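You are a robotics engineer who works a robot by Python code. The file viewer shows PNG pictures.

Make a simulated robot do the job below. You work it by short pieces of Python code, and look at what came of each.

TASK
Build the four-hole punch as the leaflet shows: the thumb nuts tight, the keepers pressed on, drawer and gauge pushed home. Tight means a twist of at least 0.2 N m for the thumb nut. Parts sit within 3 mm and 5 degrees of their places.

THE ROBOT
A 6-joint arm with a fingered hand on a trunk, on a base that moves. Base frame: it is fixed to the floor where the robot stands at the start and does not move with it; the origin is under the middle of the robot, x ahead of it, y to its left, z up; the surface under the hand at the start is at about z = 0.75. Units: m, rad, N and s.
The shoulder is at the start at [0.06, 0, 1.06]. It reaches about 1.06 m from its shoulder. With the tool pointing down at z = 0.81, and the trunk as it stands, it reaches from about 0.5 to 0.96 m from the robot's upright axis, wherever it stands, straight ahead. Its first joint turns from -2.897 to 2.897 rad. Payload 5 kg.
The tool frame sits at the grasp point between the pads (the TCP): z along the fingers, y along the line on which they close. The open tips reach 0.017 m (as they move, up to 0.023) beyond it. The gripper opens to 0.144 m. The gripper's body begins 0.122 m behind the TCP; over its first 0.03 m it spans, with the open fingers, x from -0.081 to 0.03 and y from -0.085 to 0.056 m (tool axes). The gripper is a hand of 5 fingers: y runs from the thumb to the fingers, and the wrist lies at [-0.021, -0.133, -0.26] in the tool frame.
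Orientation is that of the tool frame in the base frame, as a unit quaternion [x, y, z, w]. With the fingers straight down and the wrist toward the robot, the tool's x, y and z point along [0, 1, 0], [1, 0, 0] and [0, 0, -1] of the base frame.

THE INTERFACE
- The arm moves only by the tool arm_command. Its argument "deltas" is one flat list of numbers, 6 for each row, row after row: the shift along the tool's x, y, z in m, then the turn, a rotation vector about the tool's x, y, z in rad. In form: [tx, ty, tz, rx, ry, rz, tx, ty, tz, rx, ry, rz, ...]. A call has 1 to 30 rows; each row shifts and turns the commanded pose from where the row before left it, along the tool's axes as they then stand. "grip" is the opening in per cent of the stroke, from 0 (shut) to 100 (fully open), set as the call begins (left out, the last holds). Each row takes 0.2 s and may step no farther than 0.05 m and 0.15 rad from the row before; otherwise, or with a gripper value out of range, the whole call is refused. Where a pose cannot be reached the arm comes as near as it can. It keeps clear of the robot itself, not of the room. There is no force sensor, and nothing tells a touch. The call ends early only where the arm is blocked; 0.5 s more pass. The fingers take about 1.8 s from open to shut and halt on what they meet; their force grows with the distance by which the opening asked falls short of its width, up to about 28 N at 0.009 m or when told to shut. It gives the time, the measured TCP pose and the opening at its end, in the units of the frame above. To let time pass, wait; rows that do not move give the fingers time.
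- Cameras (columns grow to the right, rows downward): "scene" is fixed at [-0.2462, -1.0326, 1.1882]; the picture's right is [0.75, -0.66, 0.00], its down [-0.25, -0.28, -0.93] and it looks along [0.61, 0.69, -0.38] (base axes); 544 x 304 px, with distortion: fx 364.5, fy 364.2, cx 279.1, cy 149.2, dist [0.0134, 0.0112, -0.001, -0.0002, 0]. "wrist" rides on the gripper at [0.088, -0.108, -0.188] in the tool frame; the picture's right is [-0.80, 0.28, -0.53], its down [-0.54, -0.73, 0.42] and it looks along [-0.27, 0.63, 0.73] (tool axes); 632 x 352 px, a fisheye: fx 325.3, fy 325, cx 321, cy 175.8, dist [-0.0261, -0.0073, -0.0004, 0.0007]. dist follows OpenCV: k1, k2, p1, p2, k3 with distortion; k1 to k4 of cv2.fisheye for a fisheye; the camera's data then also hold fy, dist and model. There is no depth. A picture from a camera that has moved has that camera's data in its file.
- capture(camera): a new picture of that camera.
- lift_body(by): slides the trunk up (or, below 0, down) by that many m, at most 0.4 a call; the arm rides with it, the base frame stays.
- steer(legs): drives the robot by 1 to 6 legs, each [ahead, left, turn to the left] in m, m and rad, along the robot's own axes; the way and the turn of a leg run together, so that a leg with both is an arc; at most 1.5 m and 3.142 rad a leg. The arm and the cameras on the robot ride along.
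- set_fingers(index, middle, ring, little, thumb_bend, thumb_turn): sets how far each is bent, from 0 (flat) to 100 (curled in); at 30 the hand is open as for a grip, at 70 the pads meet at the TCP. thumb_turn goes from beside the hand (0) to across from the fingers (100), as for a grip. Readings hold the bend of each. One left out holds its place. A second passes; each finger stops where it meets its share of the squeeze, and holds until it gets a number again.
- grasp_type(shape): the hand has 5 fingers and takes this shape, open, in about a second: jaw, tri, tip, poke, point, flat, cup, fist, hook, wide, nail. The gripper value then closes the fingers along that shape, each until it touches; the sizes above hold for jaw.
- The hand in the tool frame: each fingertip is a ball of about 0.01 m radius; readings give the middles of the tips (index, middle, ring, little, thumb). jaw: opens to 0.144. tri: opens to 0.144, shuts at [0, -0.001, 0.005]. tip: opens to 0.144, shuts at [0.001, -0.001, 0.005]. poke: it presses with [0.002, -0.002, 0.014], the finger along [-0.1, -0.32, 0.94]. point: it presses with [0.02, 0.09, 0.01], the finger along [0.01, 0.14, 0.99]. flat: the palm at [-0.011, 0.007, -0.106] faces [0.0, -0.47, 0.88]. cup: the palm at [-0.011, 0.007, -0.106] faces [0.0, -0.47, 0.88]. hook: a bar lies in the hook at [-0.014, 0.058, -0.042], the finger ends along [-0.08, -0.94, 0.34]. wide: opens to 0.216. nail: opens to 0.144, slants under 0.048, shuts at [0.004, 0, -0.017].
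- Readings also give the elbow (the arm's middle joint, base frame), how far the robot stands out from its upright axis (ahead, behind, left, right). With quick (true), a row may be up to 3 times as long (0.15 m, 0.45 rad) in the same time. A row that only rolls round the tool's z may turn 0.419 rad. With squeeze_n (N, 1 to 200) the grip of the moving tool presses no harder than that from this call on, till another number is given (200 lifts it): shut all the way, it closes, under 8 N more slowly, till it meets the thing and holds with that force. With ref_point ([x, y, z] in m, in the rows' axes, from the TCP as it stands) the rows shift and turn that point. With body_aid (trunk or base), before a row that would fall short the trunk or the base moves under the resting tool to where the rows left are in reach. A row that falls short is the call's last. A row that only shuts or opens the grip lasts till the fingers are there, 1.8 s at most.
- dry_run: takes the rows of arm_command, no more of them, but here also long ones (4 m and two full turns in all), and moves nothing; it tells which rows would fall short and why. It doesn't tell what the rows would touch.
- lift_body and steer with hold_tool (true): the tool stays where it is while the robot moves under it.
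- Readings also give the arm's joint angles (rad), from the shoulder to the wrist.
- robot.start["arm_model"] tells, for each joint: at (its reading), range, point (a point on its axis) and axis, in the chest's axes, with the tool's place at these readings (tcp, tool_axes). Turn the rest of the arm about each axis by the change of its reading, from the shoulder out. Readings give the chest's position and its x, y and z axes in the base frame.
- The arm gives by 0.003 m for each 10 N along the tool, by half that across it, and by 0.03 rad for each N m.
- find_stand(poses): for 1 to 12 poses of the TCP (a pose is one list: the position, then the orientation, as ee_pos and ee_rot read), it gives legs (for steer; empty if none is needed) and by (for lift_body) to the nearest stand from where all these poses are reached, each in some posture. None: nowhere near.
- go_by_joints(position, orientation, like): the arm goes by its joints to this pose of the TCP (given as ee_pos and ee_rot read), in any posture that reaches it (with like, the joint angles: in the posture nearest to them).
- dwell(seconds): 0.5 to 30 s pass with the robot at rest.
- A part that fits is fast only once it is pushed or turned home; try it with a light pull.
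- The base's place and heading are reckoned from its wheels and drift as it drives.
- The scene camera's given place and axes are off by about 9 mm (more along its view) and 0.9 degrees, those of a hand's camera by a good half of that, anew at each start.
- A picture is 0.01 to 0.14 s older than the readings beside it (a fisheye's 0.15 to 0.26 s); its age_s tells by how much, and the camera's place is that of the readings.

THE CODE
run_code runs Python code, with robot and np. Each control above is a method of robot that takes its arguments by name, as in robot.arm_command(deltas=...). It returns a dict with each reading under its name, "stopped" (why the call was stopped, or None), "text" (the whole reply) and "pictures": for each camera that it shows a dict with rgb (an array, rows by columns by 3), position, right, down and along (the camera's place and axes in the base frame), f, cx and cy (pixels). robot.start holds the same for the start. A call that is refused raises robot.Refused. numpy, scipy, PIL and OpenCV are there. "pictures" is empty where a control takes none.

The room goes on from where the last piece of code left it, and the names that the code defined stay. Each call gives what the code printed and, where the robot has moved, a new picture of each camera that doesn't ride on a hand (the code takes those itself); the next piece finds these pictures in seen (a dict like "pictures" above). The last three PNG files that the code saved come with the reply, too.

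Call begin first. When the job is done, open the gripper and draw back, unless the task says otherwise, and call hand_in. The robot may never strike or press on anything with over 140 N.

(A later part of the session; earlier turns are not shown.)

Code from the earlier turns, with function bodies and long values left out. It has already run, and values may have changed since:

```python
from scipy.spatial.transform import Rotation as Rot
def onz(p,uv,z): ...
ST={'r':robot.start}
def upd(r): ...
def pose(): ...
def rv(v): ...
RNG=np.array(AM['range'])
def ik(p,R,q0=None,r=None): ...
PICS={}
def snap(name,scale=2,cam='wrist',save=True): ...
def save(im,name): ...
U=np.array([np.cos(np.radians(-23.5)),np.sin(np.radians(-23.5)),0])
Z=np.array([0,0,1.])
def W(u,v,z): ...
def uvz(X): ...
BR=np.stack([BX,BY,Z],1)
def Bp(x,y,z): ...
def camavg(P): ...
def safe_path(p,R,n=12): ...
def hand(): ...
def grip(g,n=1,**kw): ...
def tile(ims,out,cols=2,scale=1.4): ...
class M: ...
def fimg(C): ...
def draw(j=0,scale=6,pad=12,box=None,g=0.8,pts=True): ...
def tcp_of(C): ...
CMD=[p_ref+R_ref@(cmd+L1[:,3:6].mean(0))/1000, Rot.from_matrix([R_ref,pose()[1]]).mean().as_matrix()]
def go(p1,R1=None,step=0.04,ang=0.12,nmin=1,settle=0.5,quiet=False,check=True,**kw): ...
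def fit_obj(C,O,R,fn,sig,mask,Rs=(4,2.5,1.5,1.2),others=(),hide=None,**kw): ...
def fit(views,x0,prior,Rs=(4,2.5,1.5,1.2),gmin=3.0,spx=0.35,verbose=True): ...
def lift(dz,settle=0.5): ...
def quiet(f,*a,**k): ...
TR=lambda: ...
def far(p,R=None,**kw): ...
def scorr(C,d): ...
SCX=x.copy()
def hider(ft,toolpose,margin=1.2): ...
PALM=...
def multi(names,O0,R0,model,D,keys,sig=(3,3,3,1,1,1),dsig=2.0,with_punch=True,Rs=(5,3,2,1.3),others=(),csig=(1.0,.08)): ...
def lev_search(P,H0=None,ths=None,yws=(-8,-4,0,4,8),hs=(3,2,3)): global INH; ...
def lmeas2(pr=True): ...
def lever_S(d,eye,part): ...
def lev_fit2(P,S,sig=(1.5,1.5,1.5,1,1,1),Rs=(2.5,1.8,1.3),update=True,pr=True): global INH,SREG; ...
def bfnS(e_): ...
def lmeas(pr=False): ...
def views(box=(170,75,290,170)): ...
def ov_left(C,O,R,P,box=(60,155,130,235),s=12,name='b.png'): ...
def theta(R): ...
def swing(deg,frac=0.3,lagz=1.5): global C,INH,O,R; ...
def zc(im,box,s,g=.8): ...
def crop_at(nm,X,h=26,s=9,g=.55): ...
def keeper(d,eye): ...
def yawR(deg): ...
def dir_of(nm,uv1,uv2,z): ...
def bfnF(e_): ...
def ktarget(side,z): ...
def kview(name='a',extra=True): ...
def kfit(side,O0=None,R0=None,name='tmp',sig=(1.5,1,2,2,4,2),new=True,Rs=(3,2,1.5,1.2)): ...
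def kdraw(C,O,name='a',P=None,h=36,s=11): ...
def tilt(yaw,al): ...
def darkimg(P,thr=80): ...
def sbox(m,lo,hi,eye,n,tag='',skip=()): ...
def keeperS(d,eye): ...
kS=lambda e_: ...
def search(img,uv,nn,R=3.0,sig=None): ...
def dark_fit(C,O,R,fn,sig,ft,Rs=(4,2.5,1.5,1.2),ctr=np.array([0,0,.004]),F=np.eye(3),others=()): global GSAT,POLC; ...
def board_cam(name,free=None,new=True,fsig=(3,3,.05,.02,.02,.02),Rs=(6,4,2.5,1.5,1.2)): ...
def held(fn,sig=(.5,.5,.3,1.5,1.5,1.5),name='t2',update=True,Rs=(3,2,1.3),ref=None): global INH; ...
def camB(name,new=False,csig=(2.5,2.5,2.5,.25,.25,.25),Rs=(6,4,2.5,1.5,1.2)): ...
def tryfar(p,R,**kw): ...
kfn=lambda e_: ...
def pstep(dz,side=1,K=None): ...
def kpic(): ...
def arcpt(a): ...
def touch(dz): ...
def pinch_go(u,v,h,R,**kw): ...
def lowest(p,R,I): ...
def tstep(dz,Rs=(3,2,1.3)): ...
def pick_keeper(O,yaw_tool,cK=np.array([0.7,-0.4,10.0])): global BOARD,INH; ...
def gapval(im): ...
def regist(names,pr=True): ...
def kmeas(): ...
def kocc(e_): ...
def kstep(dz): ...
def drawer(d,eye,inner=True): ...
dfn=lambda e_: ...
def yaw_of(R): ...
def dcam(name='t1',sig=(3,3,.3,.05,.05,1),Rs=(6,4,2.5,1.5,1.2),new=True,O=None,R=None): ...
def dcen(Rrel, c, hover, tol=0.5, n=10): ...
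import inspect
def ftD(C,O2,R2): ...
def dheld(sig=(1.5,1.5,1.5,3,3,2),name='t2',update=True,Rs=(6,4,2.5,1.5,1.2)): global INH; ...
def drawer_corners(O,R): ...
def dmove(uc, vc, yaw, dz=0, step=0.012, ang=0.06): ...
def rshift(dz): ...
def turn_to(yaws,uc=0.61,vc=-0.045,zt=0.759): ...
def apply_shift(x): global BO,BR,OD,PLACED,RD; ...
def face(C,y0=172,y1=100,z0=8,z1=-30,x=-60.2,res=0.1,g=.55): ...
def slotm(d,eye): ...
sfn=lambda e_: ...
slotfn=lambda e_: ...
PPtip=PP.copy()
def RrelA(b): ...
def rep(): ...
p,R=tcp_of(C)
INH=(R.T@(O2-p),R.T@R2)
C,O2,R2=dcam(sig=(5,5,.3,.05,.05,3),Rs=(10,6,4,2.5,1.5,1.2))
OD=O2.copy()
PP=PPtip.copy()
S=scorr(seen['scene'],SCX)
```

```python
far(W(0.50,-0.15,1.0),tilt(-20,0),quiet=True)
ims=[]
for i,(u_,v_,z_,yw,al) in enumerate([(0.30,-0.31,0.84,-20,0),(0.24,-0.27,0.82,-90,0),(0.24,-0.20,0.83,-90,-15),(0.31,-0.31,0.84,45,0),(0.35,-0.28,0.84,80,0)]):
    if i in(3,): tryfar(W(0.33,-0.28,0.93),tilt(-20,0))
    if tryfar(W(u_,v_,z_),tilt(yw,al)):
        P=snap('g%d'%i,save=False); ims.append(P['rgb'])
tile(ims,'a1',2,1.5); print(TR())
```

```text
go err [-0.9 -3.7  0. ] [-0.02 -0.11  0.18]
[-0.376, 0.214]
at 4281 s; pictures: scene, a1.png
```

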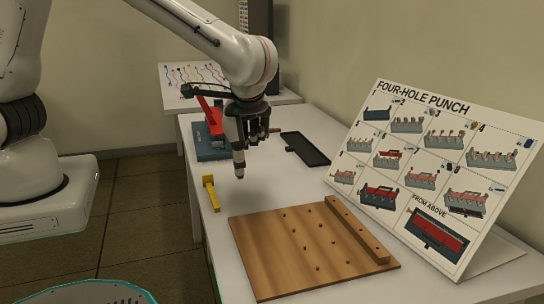

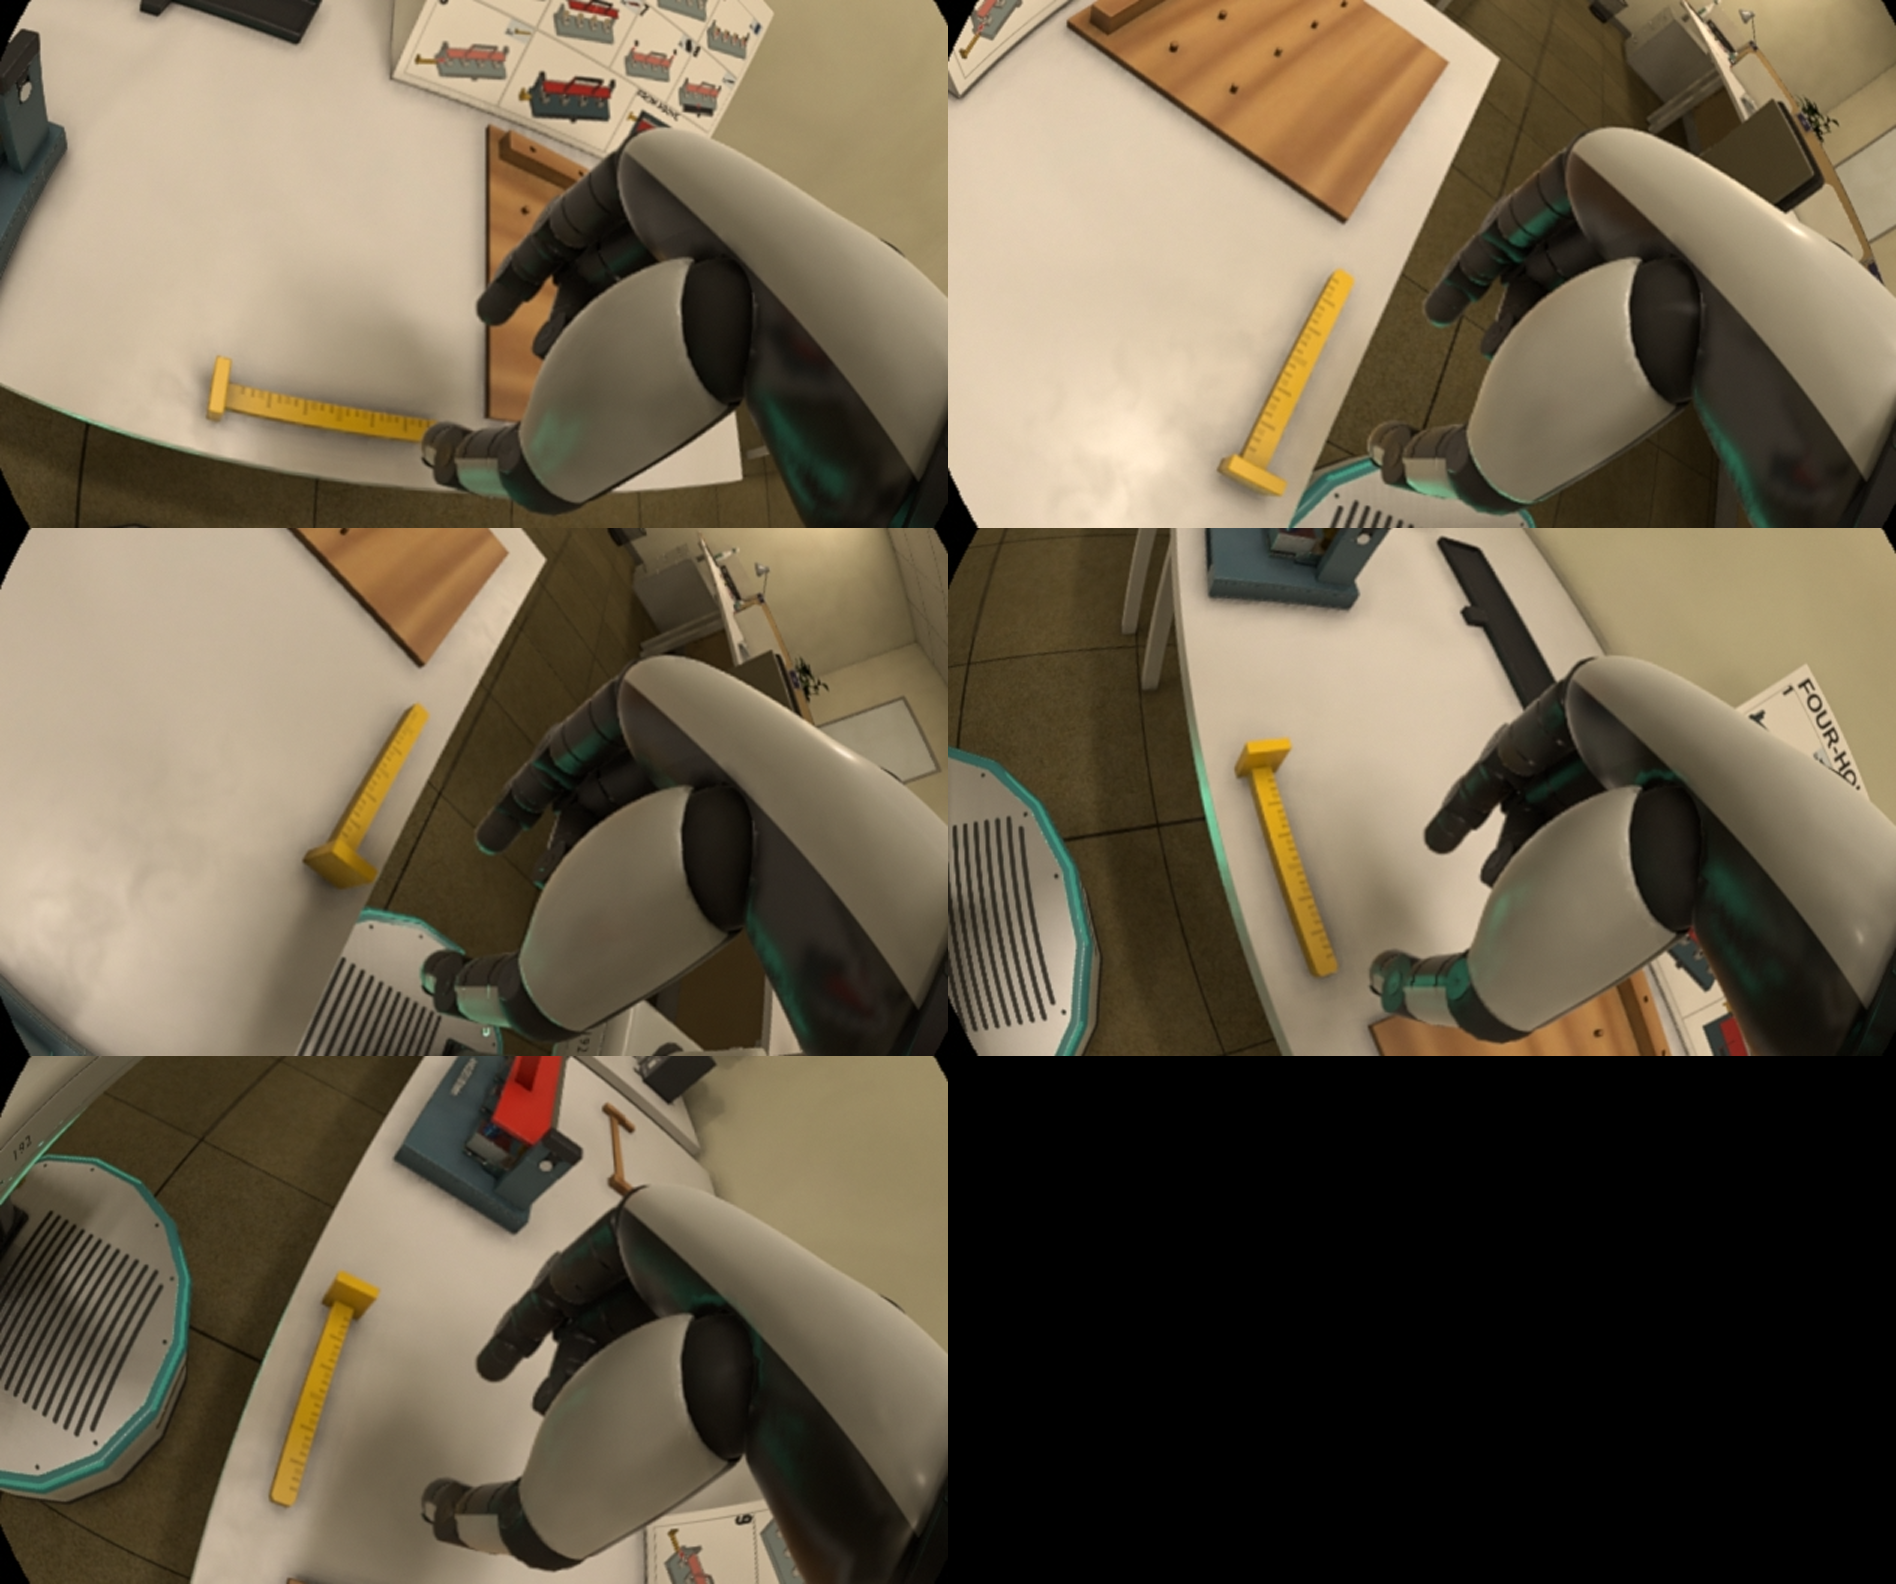

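```python
c1=camavg(PICS['g1']); c4=camavg(PICS['g4']); c3=camavg(PICS['g3']); c0=camavg(PICS['g0'])
tile([zc(PICS['g0']['rgb'],(125,225,205,305),8),zc(PICS['g2']['rgb'],(190,180,270,260),8),zc(PICS['g3']['rgb'],(170,125,250,205),8),zc(PICS['g4']['rgb'],(195,130,275,210),8),zc(PICS['g3']['rgb'],(210,240,290,320),8),zc(PICS['g4']['rgb'],(155,240,235,320),8)],'a1',3,1)
print('board corner',uvz(onz(c1,np.array([[(1345-948)/1.5,220/1.5]]),0.7595)[0]),uvz(onz(c1,np.array([[(1067-948)/1.5,22/1.5]]),0.7595)[0]))
print('tip',uvz(onz(c1,np.array([[(1346-948)/1.5,272/1.5]]),0.765)[0]),'plate',uvz(onz(c1,np.array([[(1253-948)/1.5,474/1.5]]),0.785)[0]))
```

```text
board corner [ 0.299 -0.37   0.759] [ 0.566 -0.373  0.759]
tip [ 0.283 -0.332  0.765] plate [ 0.283 -0.197  0.785]
at 4281 s; pictures: a1.png
```

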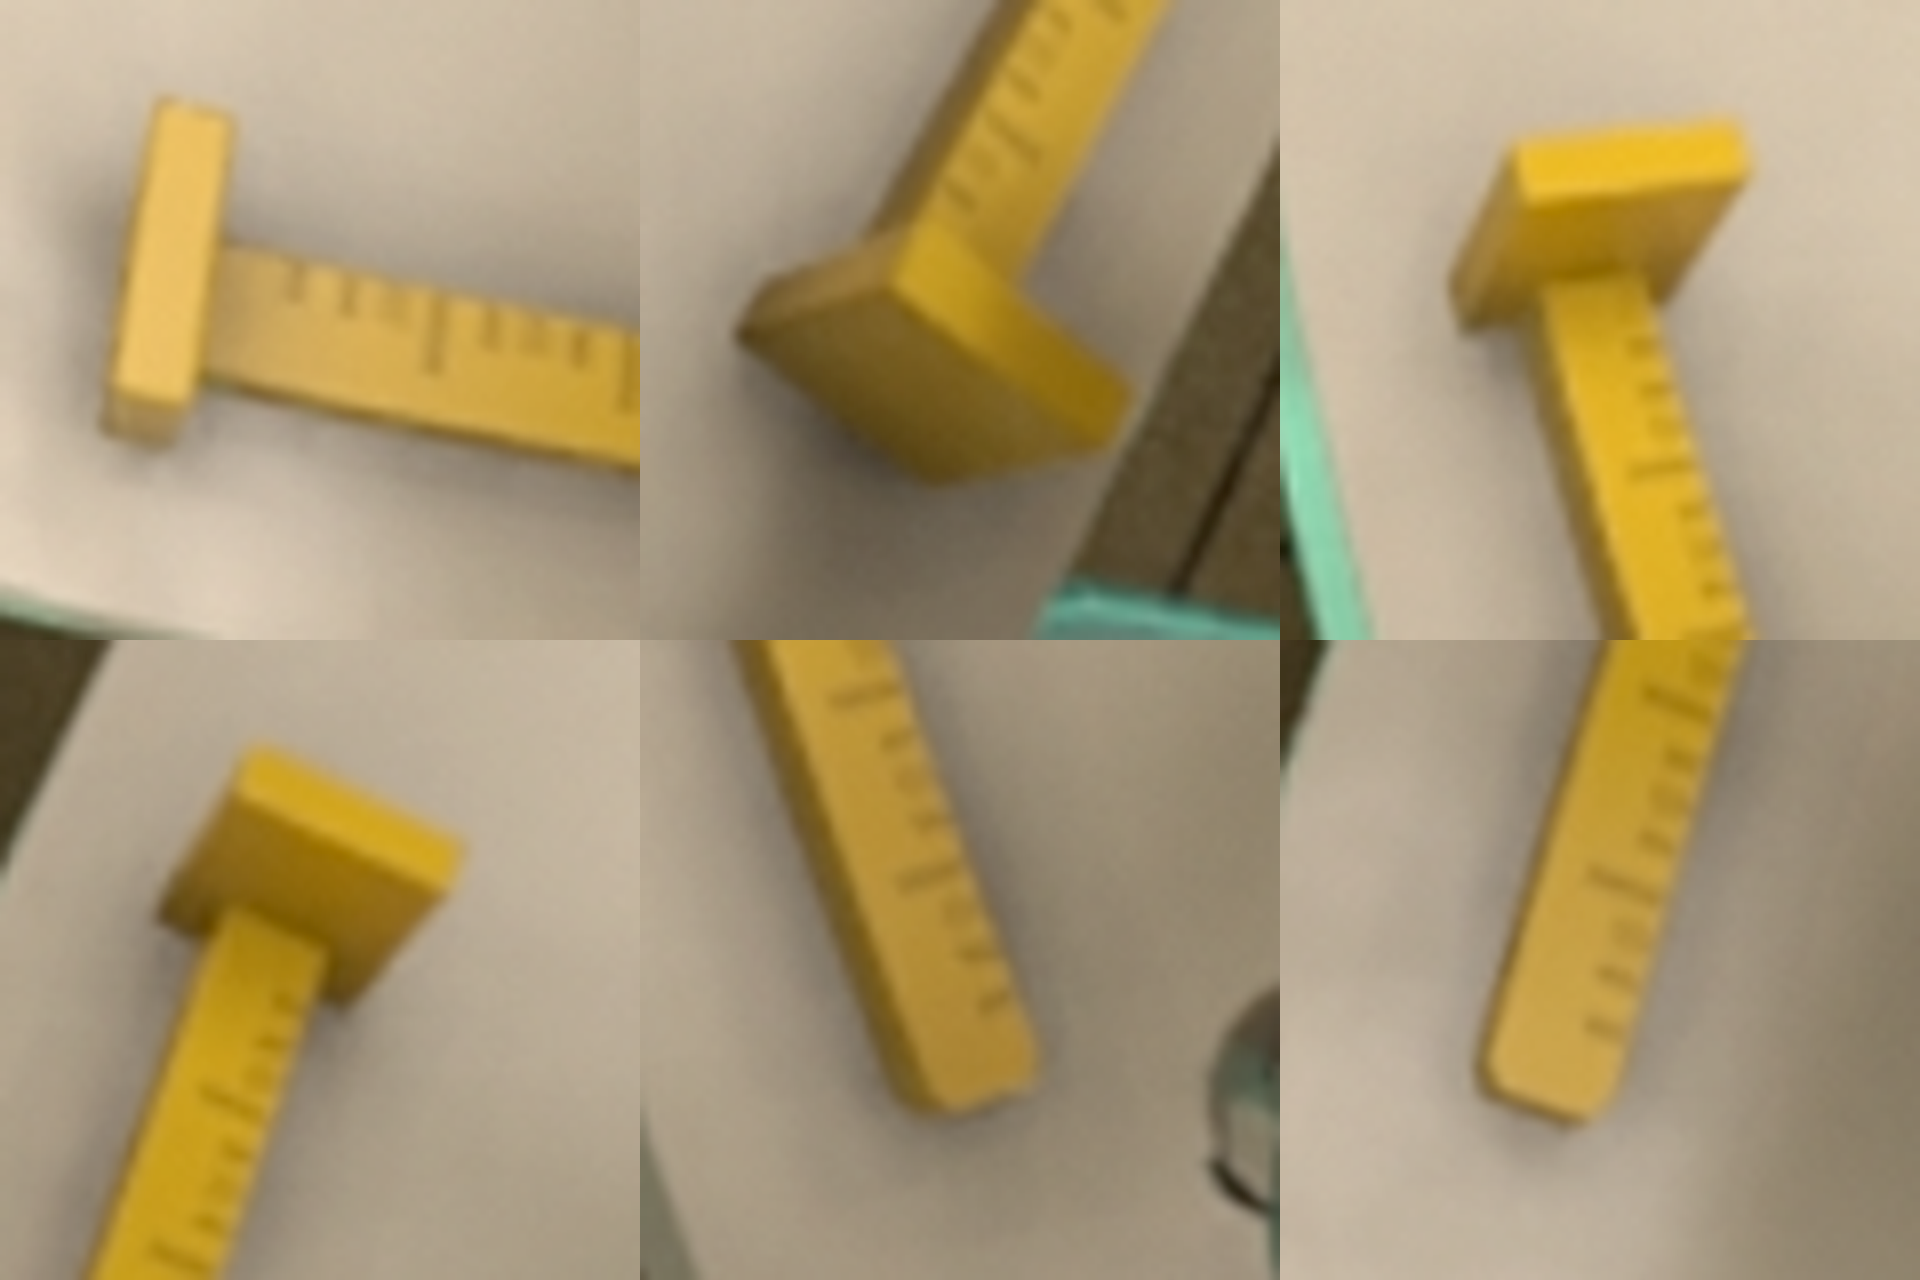

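```python
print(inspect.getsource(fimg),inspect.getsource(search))
GD=dict(L=131.,w=7.,b0=0.,b1=10.,t=7.,Wd=15.,H=30.)
def gauge(d,eye):
    m=M()
    sbox(m,[0,-d['w'],d['b0']],[d['L'],d['w'],d['b1']],eye,(18,3,3),'bar',skip=((1,0,0),(1,0,1),(2,0,0),(2,0,1)))
    sbox(m,[-d['t'],-d['Wd'],0],[0,d['Wd'],d['H']],eye,(3,8,8),'pl')
    return m.done()
OG=W(0.283,-0.2005,0.7545); RG=yawR(-90)
OG,RG,GD=multi(['g0','g1','g2','g3','g4'],OG,RG,gauge,GD,['L','w','b0','b1','t','Wd','H'],sig=(4,4,1.5,.3,2,3),with_punch=False,Rs=(8,5,3,2,1.3))
tile([draw(j,4) for j in range(5)],'a1',3,.8)
```

```text
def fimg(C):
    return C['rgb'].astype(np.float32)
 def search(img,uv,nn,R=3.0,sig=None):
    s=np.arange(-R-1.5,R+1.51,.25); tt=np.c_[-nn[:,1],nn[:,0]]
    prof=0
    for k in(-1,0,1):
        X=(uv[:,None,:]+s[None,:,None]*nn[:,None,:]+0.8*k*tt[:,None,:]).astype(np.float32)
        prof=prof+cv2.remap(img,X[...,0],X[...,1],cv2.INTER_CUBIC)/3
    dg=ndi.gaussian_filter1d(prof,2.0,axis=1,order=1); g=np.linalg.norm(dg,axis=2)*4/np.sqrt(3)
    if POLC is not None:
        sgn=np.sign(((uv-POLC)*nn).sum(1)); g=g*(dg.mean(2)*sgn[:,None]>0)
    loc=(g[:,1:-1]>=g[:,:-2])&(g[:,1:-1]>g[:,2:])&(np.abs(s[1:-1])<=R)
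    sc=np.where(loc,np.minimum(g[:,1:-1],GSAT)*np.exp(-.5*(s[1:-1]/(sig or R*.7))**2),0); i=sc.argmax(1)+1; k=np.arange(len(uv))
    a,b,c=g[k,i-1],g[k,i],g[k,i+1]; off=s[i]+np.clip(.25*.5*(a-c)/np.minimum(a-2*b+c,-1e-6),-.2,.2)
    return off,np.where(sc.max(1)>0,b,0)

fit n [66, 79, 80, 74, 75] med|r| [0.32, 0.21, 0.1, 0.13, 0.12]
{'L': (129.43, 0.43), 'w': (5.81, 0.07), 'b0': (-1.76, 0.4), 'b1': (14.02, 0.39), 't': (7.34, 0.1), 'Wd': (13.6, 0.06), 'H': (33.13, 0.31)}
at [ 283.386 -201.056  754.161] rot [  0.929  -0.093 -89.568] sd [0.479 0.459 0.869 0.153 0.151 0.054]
at 4281 s; pictures: a1.png
```

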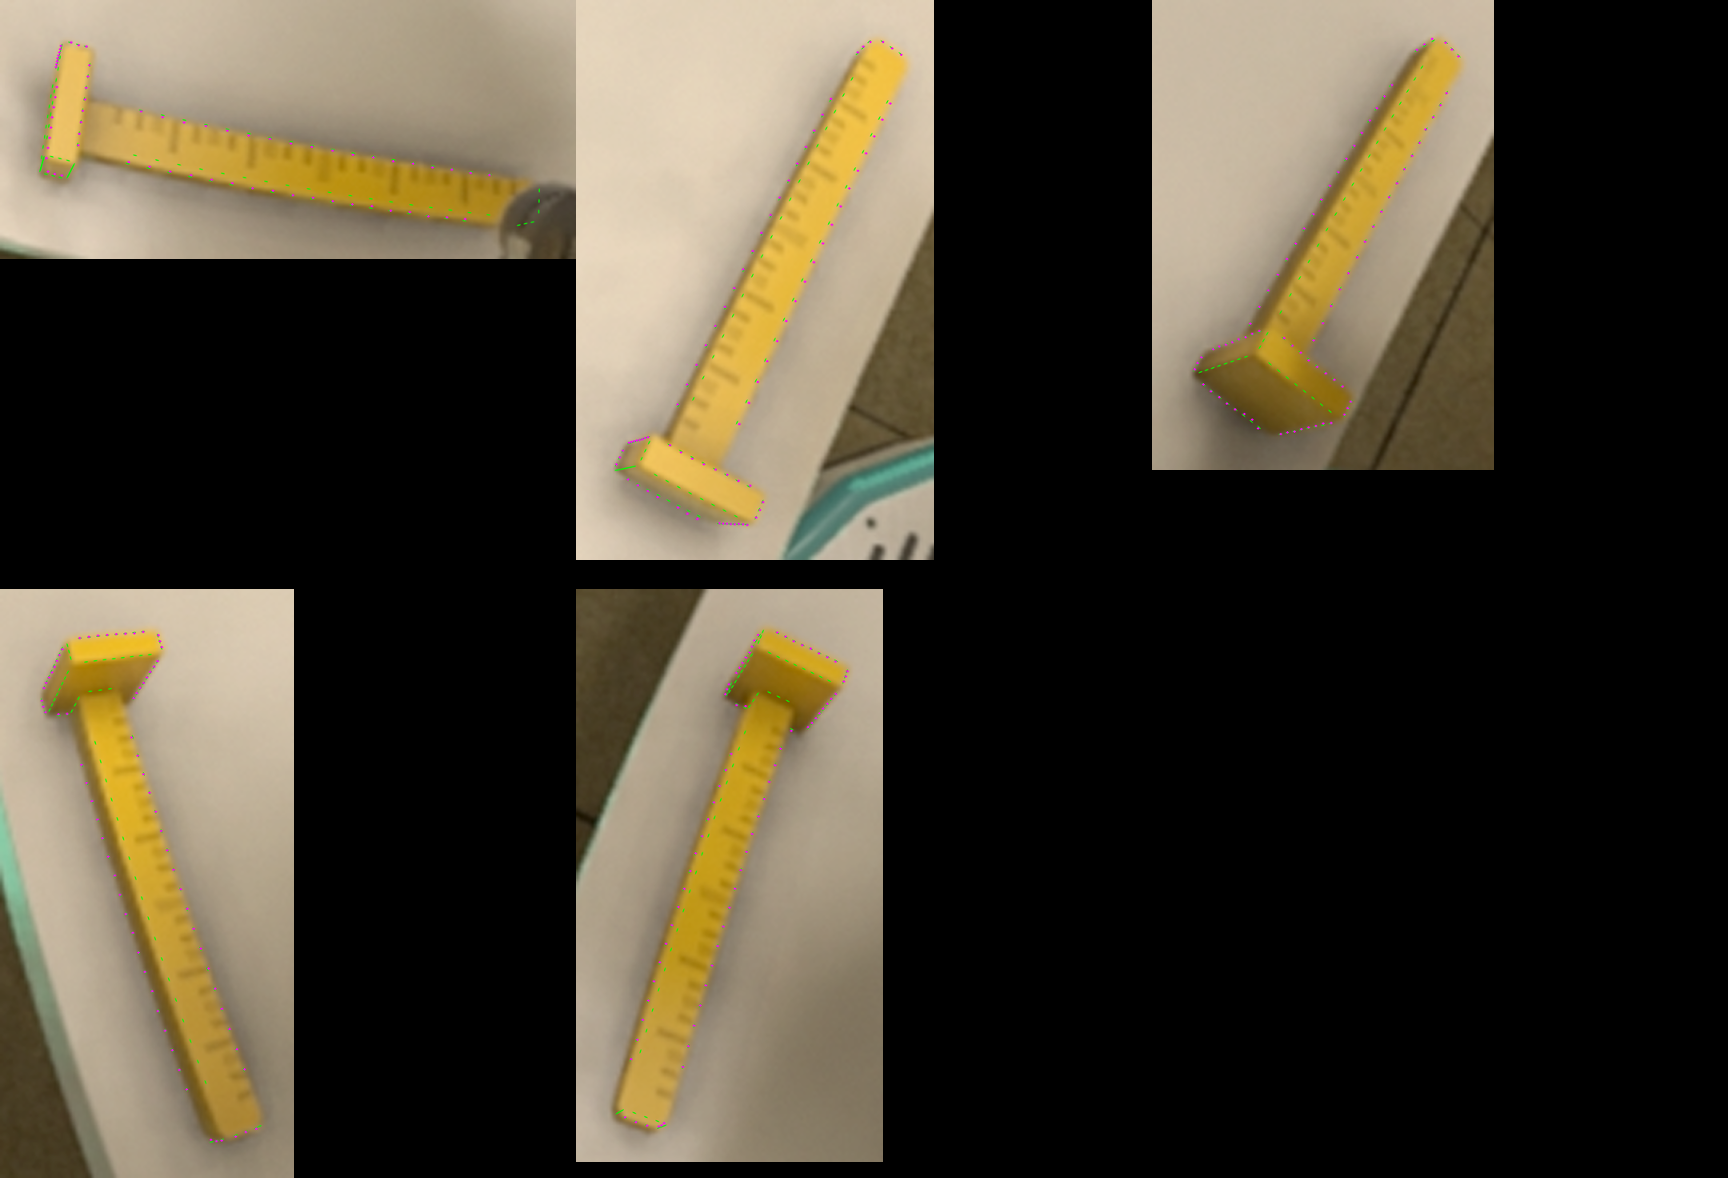

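```python
def blue(nm):
    P=dict(PICS[nm]); P['rgb']=np.repeat(P['rgb'][...,2:3],3,2); PICS[nm+'b']=P; return nm+'b'
GD=dict(L=130.,w=6.,b0=0.,b1=12.,t=8.,Wd=14.,H=33.)
GSAT=60
OG,RG,GD=multi([blue('g%d'%i) for i in range(5)],OG,RG,gauge,GD,['L','w','b0','b1','t','Wd','H'],sig=(4,4,1.5,.3,2,3),with_punch=False,Rs=(4,3,2,1.3))
GSAT=25
tile([draw(j,4) for j in range(5)],'a1',3,.8)
```

```text
fit n [64, 80, 77, 74, 74] med|r| [0.2, 0.19, 0.11, 0.09, 0.13]
{'L': (130.63, 0.43), 'w': (6.39, 0.06), 'b0': (-0.24, 0.38), 'b1': (12.15, 0.37), 't': (7.2, 0.11), 'Wd': (13.61, 0.06), 'H': (33.55, 0.29)}
at [ 283.265 -200.848  754.054] rot [  0.598   0.131 -89.845] sd [0.476 0.458 0.867 0.159 0.14  0.053]
at 4281 s; pictures: a1.png
```

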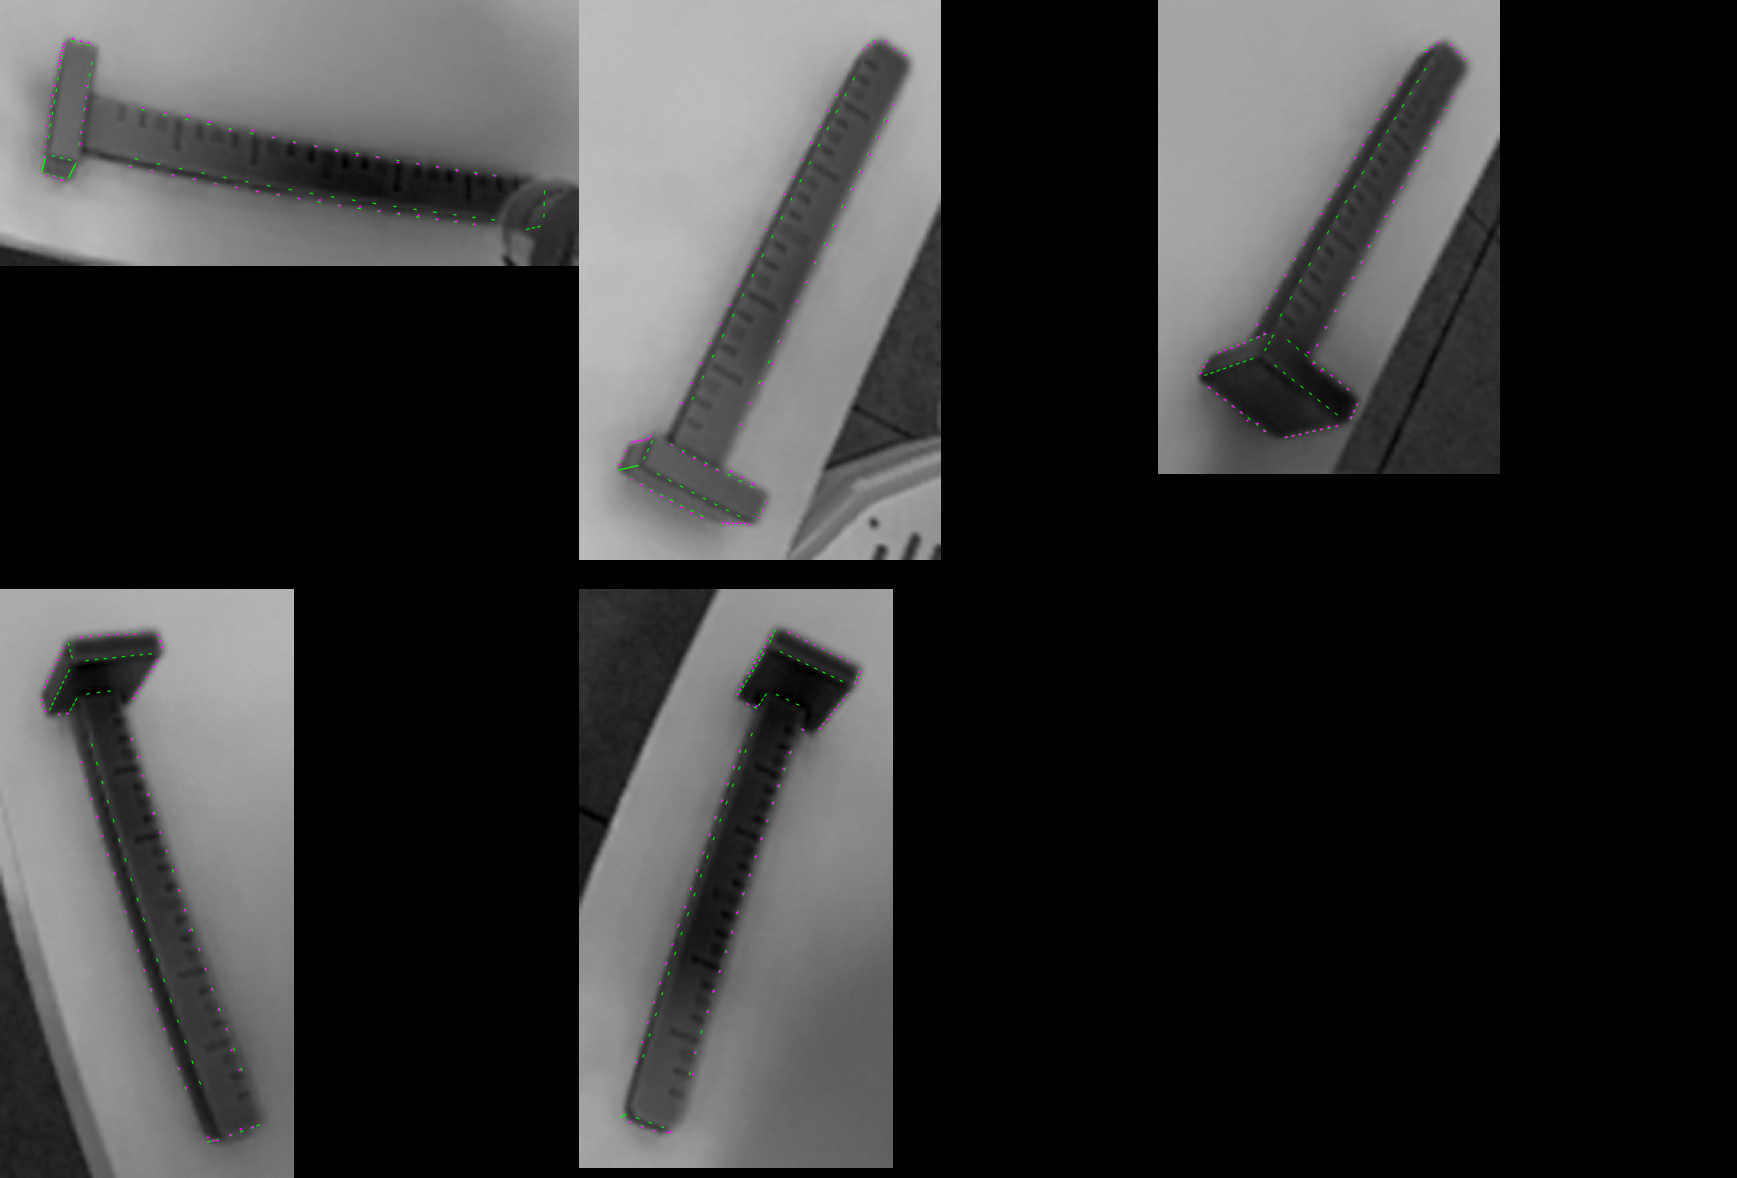

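```python
gfn=lambda e_:gauge(GD,e_); OG[2]=0.7541; RG=yawR(yaw_of(RG)); print(yaw_of(RG),uvz(OG))
OGs=Bp(33,310,-22.5); RGs=BR@rv([0,0,-np.pi/2]); print(uvz(OGs),yaw_of(RGs))
def RrelG(side,lean=0,tw=0):
    # side +1: fingers on the bar's side, thumb outside ; -1: thumb on the bar's side. lean: top of the hand leans outward
    R0=np.array([[0,1,0],[1,0,0],[0,0,-1.]]) if side>0 else np.array([[0,-1,0],[-1,0,0],[0,0,-1.]])
    return rv([0,-np.radians(lean),0])@R0@rv([0,np.radians(tw),0])
def gtool(O,R,Rrel,c=(-3.6,0,24)): Rg=R@Rrel; return O+R@np.array(c)/1000-Rg@PP,Rg
q0=np.array(ST['r']['joint angles']); print(q0.round(2),RNG.round(2).tolist())
for dz in (0,-0.06,-0.12):
  for side,lean in ((-1,0),(-1,10),(1,0)):
    out=[]
    for O_,R_ in ((OG,RG),(W(0.5,-0.1,0.81),RG),(W(0.5,0.4,0.81),RGs),(OGs,RGs)):
        q,e_=ik(*gtool(O_,R_,RrelG(side,lean)),q0 if side<0 else np.array([0,.1,0,2.2,-1.1,1.2,1.8]),rshift(dz)); out.append('%.2f/%.2f/%.2f/%.2f%s'%(q[3],q[4],q[5],q[6],'!' if e_>.001 else ''))
    print(dz,side,lean,'  '.join(out))
```

```text
-89.8443408415829 [ 0.283 -0.201  0.754]
[0.395 0.423 0.754] -93.25887929931952
[ 0.51  0.39  0.    1.72  0.15  1.58 -2.64] [[-2.86, 2.86], [-1.47, 2.06], [0.0, 0.0], [0.03, 2.57], [-2.86, 2.86], [-2.86, 2.86], [-3.0, 3.0]]
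0 -1 0 2.02/0.23/1.41/-2.73  1.25/0.18/1.61/-2.38  0.21/0.10/1.50/-1.43!  1.07/0.39/0.96/-1.44
0 -1 10 2.07/0.17/1.25/-2.53  1.25/0.04/1.53/-2.23  0.21/-0.09/1.55/-1.37!  0.82/0.06/1.19/-1.26
0 1 0 2.25/-1.09/1.24/1.91  1.36/-1.14/1.68/1.54  0.20/-1.35/2.38/1.46!  0.20/-1.39/2.53/1.47!
-0.06 -1 0 1.98/0.15/1.56/-2.70  1.17/0.11/1.74/-2.36  0.21/0.07/1.55/-1.42!  1.02/0.30/1.07/-1.39
-0.06 -1 10 2.01/0.08/1.41/-2.51  1.17/-0.03/1.68/-2.23  0.21/-0.11/1.61/-1.37!  0.72/-0.01/1.33/-1.25
-0.06 1 0 2.20/-1.09/1.39/1.74  1.29/-1.19/1.82/1.41  0.20/-1.43/2.46/1.36!  0.20/-1.52/2.66/1.34!
-0.12 -1 0 1.91/0.07/1.71/-2.68  1.06/0.04/1.89/-2.35  0.21/0.04/1.60/-1.40!  0.92/0.21/1.20/-1.35
-0.12 -1 10 1.94/-0.00/1.58/-2.50  1.04/-0.11/1.84/-2.24  0.21/-0.14/1.66/-1.37!  0.54/-0.11/1.52/-1.26
-0.12 1 0 2.13/-1.11/1.55/1.58  1.18/-1.26/1.97/1.25  0.20/-1.51/2.54/1.27!  0.20/-1.66/2.80/1.18!
at 4281 s; pictures: none, as the robot has not moved
```

```python
def gcam(name='t1',sig=(3,3,.5,.1,.1,1),Rs=(6,4,2.5,1.5,1.2),new=True,O=None,R=None):
    global GSAT
    P=snap(name,save=False) if new else PICS[name]; C=camavg(PICS[blue(name)]); O=OG if O is None else O; R=RG if R is None else R; GSAT=60
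    try: O2,R2,x,sd=quiet(fit_obj,C,O,R,gfn,sig,PALM,hide=hider(P['rd']['fingertips'],tcp_of),Rs=Rs)
    finally: GSAT=25
    gcam.x=x; gcam.sd=sd; return C,O2,R2
def ocen(meas,Rrel,c,hover,tol=.5,n=8):
    k=0
    for it in range(n):
        C,O2,R2=meas(); R2=yawR(yaw_of(R2)); Rg=R2@Rrel; pg=O2+R2@np.array(c)/1000+Z*hover-Rg@PP; p,R=tcp_of(C); d=pg-p; w_=Rot.from_matrix(Rg@R.T).as_rotvec(); print('d',(d*1000).round(2),np.degrees(w_).round(2),len(fit.last[4][0]),'%.2f'%np.median(np.abs(fit.last[4][0])))
        if (np.hypot(*d[:2])<tol/1000 and abs(d[2])<0.002 and np.linalg.norm(w_)<0.01) or it==n-1: break
        if np.linalg.norm(w_)<0.006: w_=w_*0
        if np.linalg.norm(d)>0.002: g=1; k=0
        else: k+=1; g=max(.35,.8/k**.7)
        dd=d*g
        if np.linalg.norm(dd)<0.0012: go(CMD[0]+Z*0.002,quiet=True,settle=0); dd=dd-Z*0.002
        quiet(go,CMD[0]+dd,rv(w_)@CMD[1],step=.015,quiet=True)
    return d
grip(16,n=3,squeeze_n=10); hand()
cG=(-3.6,0,24.5); pg,Rg=gtool(OG,RG,RrelG(-1),cG)
far(pg+Z*0.06,Rg); far(pg+Z*0.035,Rg)
C,O2,R2=gcam(); print(gcam.x.round(2),gcam.sd.round(2),ftD(C,O2,R2)[[0,4]].ravel()); save(draw(0,4),'a1'); snap('a2')
```

```text
tip 0.0231 [63.0, 93.0, 95.0, 96.0, 64.0, 100.0] [[0.5, 21.6, 4.6], [-12.1, -5.0, -67.1], [-35.0, -10.2, -79.3], [-52.0, -10.8, -88.5], [0.5, -23.4, 4.0]]
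go err [ 1.2  0.2 -0.2] [-0.11  0.02  0.14]
go err [-0.1 -0.9  2.1] [ 0.11 -0.02  0.16]
[ 1.27  0.5  -0.12  0.    0.01  0.06] [0.26 0.19 0.49 0.1  0.1  0.17] [-27.    0.1  61.8  18.    0.2  62.3]
at 4286 s; pictures: scene, a1.png, a2.png
```

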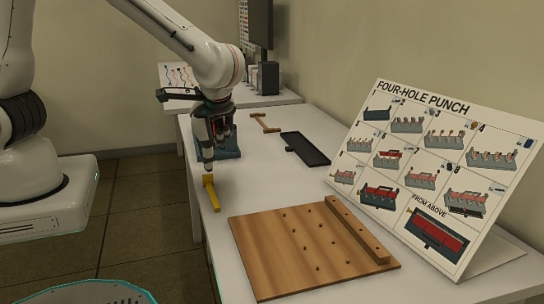

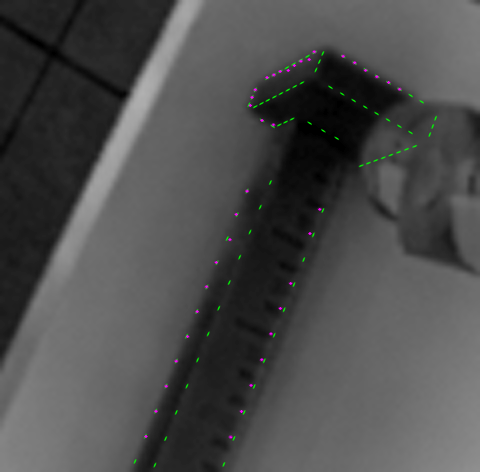

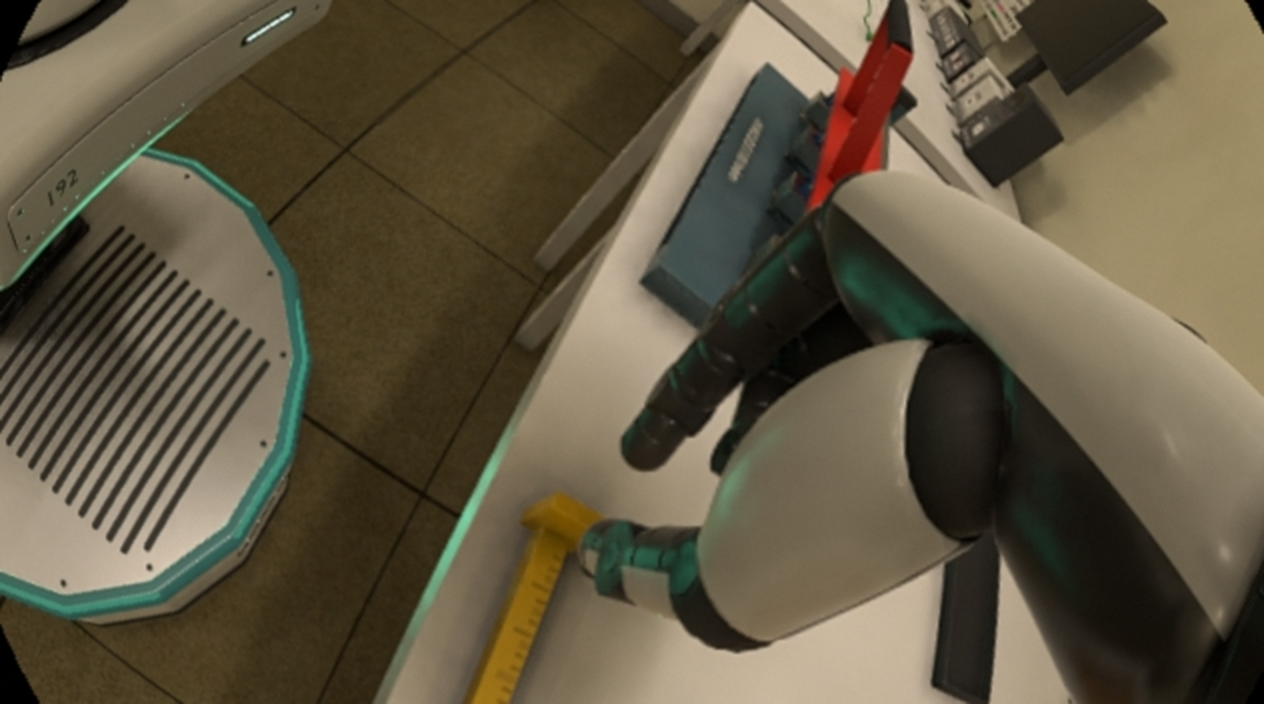

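```python
cG=(-3.6,0,23.5)
d=ocen(gcam,RrelG(-1),cG,0.02,tol=.6,n=5)
lift(-0.02+d[2]); C,O2,R2=gcam(); print(gcam.x.round(2),ftD(C,O2,R2)[[0,4]].ravel())
grip(8,n=3); r=grip(0,n=1,squeeze_n=10); r=grip(0,n=5); C,O2,R2=gcam(); print(r['gripper_width'],gcam.x.round(2),ftD(C,O2,R2)[[0,4]].ravel())
p,R=tcp_of(C); INH=(R.T@(O2-p),R.T@R2); I0=INH
def gheld(sig=(1.5,1.5,1.5,3,3,2),name='t2',update=True,Rs=(6,4,2.5,1.5,1.2)):
    global INH
    P=snap(name,save=False); C=camavg(P); p,R=tcp_of(C)
    C,O2,R2=gcam(name,sig,Rs,False,p+R@INH[0],R@INH[1]); I1=(R.T@(O2-p),R.T@R2)
    print('at',(uvz(O2)*1000).round(1),'yaw %.1f'%yaw_of(R2),'pitch(tip down+) %.1f roll %.1f'%(np.degrees(-np.arcsin(R2[2,0])),np.degrees(np.arcsin(R2[2,1]))),'in tool',(I1[0]*1000).round(1),np.degrees(Rot.from_matrix(I0[1].T@I1[1]).as_rotvec()).round(1),'sd',gcam.sd.round(1),'n',len(fit.last[4][0]),'%.2f'%np.median(np.abs(fit.last[4][0])),'w',P['rd']['gripper_width'])
    if update: INH=I1
    return C,O2,R2
for k in range(2): lift(0.006); C,O2,R2=gheld(); print(ftD(C,O2,R2)[[0,4]].ravel())
upd(robot.dwell(seconds=4)); C,O2,R2=gheld(); save(draw(0,4),'a1')
```

```text
d [ -0.57  -0.68 -18.06] [-0.11  0.06 -0.12] 39 0.17
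d [0.43 0.27 1.15] [-0.11  0.02 -0.02] 43 0.15
[ 0.66  1.32 -0.01 -0.    0.    0.19] [-25.7  -0.5  24.4  19.3  -0.6  24.9]
0.0022 [ 0.67  1.91  0.02 -0.   -0.02  1.93] [-14.3  -2.3  23.    9.1  -1.   25.3]
at [ 284.3 -200.6  759.7] yaw -88.1 pitch(tip down+) -0.9 roll -0.4 in tool [-0.7 -3.9 29.5] [-0.4 -0.9 -0.2] sd [0.6 0.5 1.2 0.7 0.7 0.3] n 40 0.32 w 0.0022
[-13.6  -2.5  24.    9.8  -1.1  25.8]
at [ 285.4 -201.3  763.9] yaw -87.9 pitch(tip down+) -1.0 roll -0.0 in tool [-0.8 -3.7 30.2] [-0.  -1.   0.1] sd [0.6 0.5 1.2 0.8 0.8 0.4] n 37 0.22 w 0.0022
[-13.3  -2.4  24.7  10.2  -1.1  26.5]
at [ 285.6 -201.2  763. ] yaw -88.0 pitch(tip down+) 0.7 roll 1.8 in tool [-1.1 -3.5 31. ] [1.8 0.6 0. ] sd [0.6 0.5 1.2 0.7 0.8 0.4] n 37 0.28 w 0.0011
at 4298 s; pictures: scene, a1.png
```

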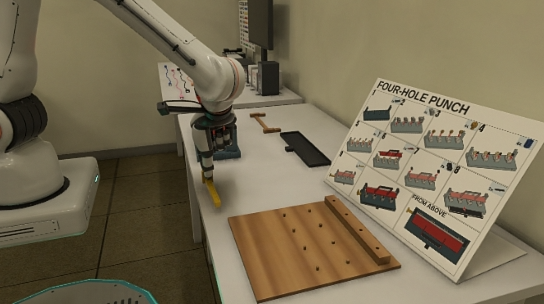

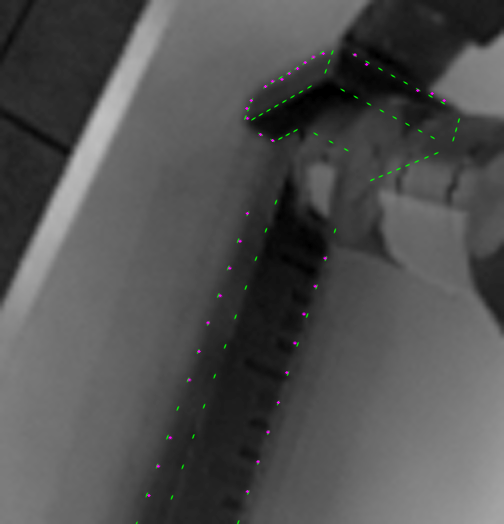

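```python
go(CMD[0]+U*0.05,step=.01,quiet=True); C,O2,R2=gheld(); print(ftD(C,O2,R2)[[0,4]].ravel())
for k in range(4):
    upd(robot.dwell(seconds=3)); C,O2,R2=gheld(); print(ftD(C,O2,R2)[[0,4]].ravel())
save(zc(PICS['t2']['rgb'],(220,180,380,352),5,.7),'a1')
```

```text
at [ 335.1 -201.3  764.4] yaw -88.0 pitch(tip down+) 0.8 roll 1.8 in tool [-1.3 -3.4 31.3] [ 1.8  0.9 -0. ] sd [0.5 0.4 1.2 0.6 0.8 0.3] n 39 0.13 w 0.0011
[-13.9  -2.1  25.4   9.5  -1.   26.9]
at [ 335.1 -201.4  764.5] yaw -88.1 pitch(tip down+) 0.5 roll 1.6 in tool [-1.3 -3.4 31.2] [ 1.6  0.5 -0.2] sd [0.5 0.4 1.2 0.7 0.8 0.3] n 39 0.17 w 0.0011
[-13.7  -2.2  25.3   9.6  -1.   26.7]
at [ 335.3 -201.3  764.2] yaw -88.6 pitch(tip down+) -0.4 roll 1.8 in tool [-1.5 -3.3 31.4] [ 1.8 -0.4 -0.7] sd [0.6 0.4 1.2 0.7 0.9 0.4] n 37 0.18 w 0.0011
[-13.2  -2.4  25.9  10.1  -1.   26.8]
at [ 335.4 -201.2  763.8] yaw -87.1 pitch(tip down+) 0.2 roll 0.8 in tool [-1.6 -3.2 31.8] [0.8 0.3 0.8] sd [0.6 0.4 1.2 0.7 0.9 0.4] n 36 0.14 w 0.001
[-13.5  -2.6  26.   10.8  -1.4  27.9]
at [ 335.6 -200.9  763.5] yaw -87.1 pitch(tip down+) 0.3 roll 1.4 in tool [-1.8 -2.9 32.1] [1.4 0.4 0.8] sd [0.6 0.4 1.2 0.7 0.8 0.4] n 36 0.16 w 0.001
[-13.3  -2.6  26.4  11.   -1.3  28.2]
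at 4313 s; pictures: scene, a1.png
```

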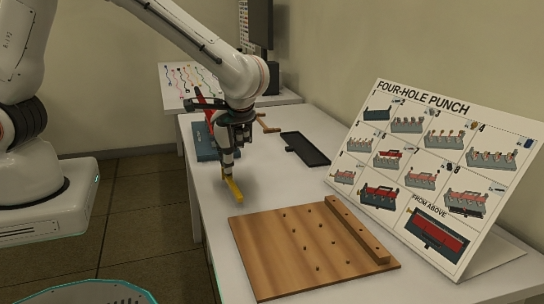

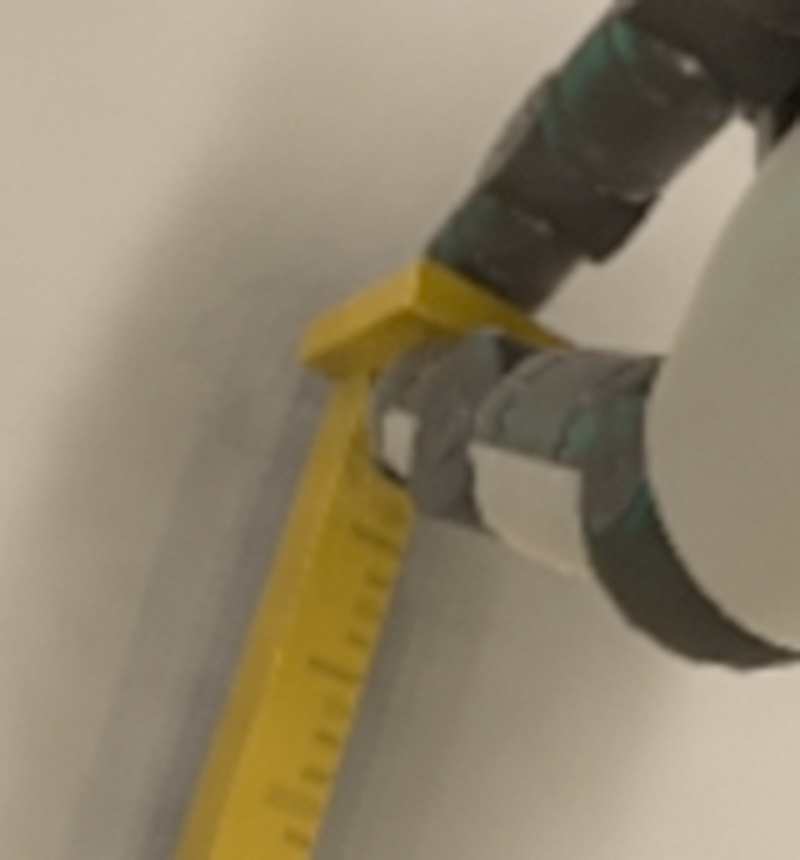

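```python
def gpose(u_,v_,z_,yw):
    O=CMD[0]+CMD[1]@INH[0]; R=CMD[1]@INH[1]; dy=(yw-yaw_of(R)+180)%360-180; Rz=rv([0,0,np.radians(dy)]); return W(u_,v_,z_)+Rz@(CMD[0]-O),Rz@CMD[1]
path=[(0.47,-0.17,0.772,-90),(0.48,0.0,0.772,-90),(0.48,0.17,0.772,-90),(0.475,0.33,0.772,-88),(0.44,0.41,0.772,-72),(0.41,0.435,0.772,-88)]
q=np.array(ST['r']['joint angles'])
for w_ in path: q,e_=ik(*gpose(*w_),q); print(w_,round(e_,4),q.round(2))
for w_ in path[:3]:
    far(*gpose(*w_),step=.025,quiet=True); C,O2,R2=gheld(); print(ftD(C,O2,R2)[[0,4]].ravel(),TR())
```

```text
(0.47, -0.17, 0.772, -90) 0.0 [ 0.24  0.65  0.    1.4   0.2   1.56 -2.48]
(0.48, 0.0, 0.772, -90) 0.0 [-0.03  0.62  0.    1.44  0.34  1.35 -2.21]
(0.48, 0.17, 0.772, -90) 0.0 [-0.3   0.7   0.    1.31  0.4   1.2  -1.92]
(0.475, 0.33, 0.772, -88) 0.0 [-0.51  0.91  0.    0.94  0.32  1.21 -1.66]
(0.44, 0.41, 0.772, -72) 0.0 [-0.62  1.22  0.    0.4   0.16  1.58 -1.79]
(0.41, 0.435, 0.772, -88) 0.0 [-0.69  0.94  0.    0.9   0.31  1.11 -1.45]
at [ 472.7 -171.2  773.2] yaw -90.4 pitch(tip down+) 0.2 roll 1.4 in tool [-1.8 -2.7 32. ] [1.3 0.2 0.7] sd [0.6 0.4 1.2 0.7 0.9 0.4] n 37 0.20 w 0.0002
[-12.9  -2.6  26.2  10.5  -1.8  28. ] [-0.369, 0.221]
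at [478.1   0.1 770.3] yaw -91.3 pitch(tip down+) -0.2 roll 1.4 in tool [-2.2 -2.8 32.4] [ 1.4 -0.2 -0.2] sd [0.6 0.4 1.2 0.8 1.1 0.5] n 33 0.12 w 0.0003
[-12.8  -3.2  26.8  11.   -3.3  28.3] [-0.369, 0.221]
at [480.9 170.7 770. ] yaw -90.6 pitch(tip down+) -0.2 roll 1.1 in tool [-2.5 -2.1 33. ] [ 0.9 -0.4 -1.2] sd [0.7 0.4 1.2 0.9 1.1 0.5] n 33 0.24 w 0.0003
[-12.   -3.9  27.4  11.8  -3.6  28.8] [-0.369, 0.221]
at 4320 s; pictures: scene
```

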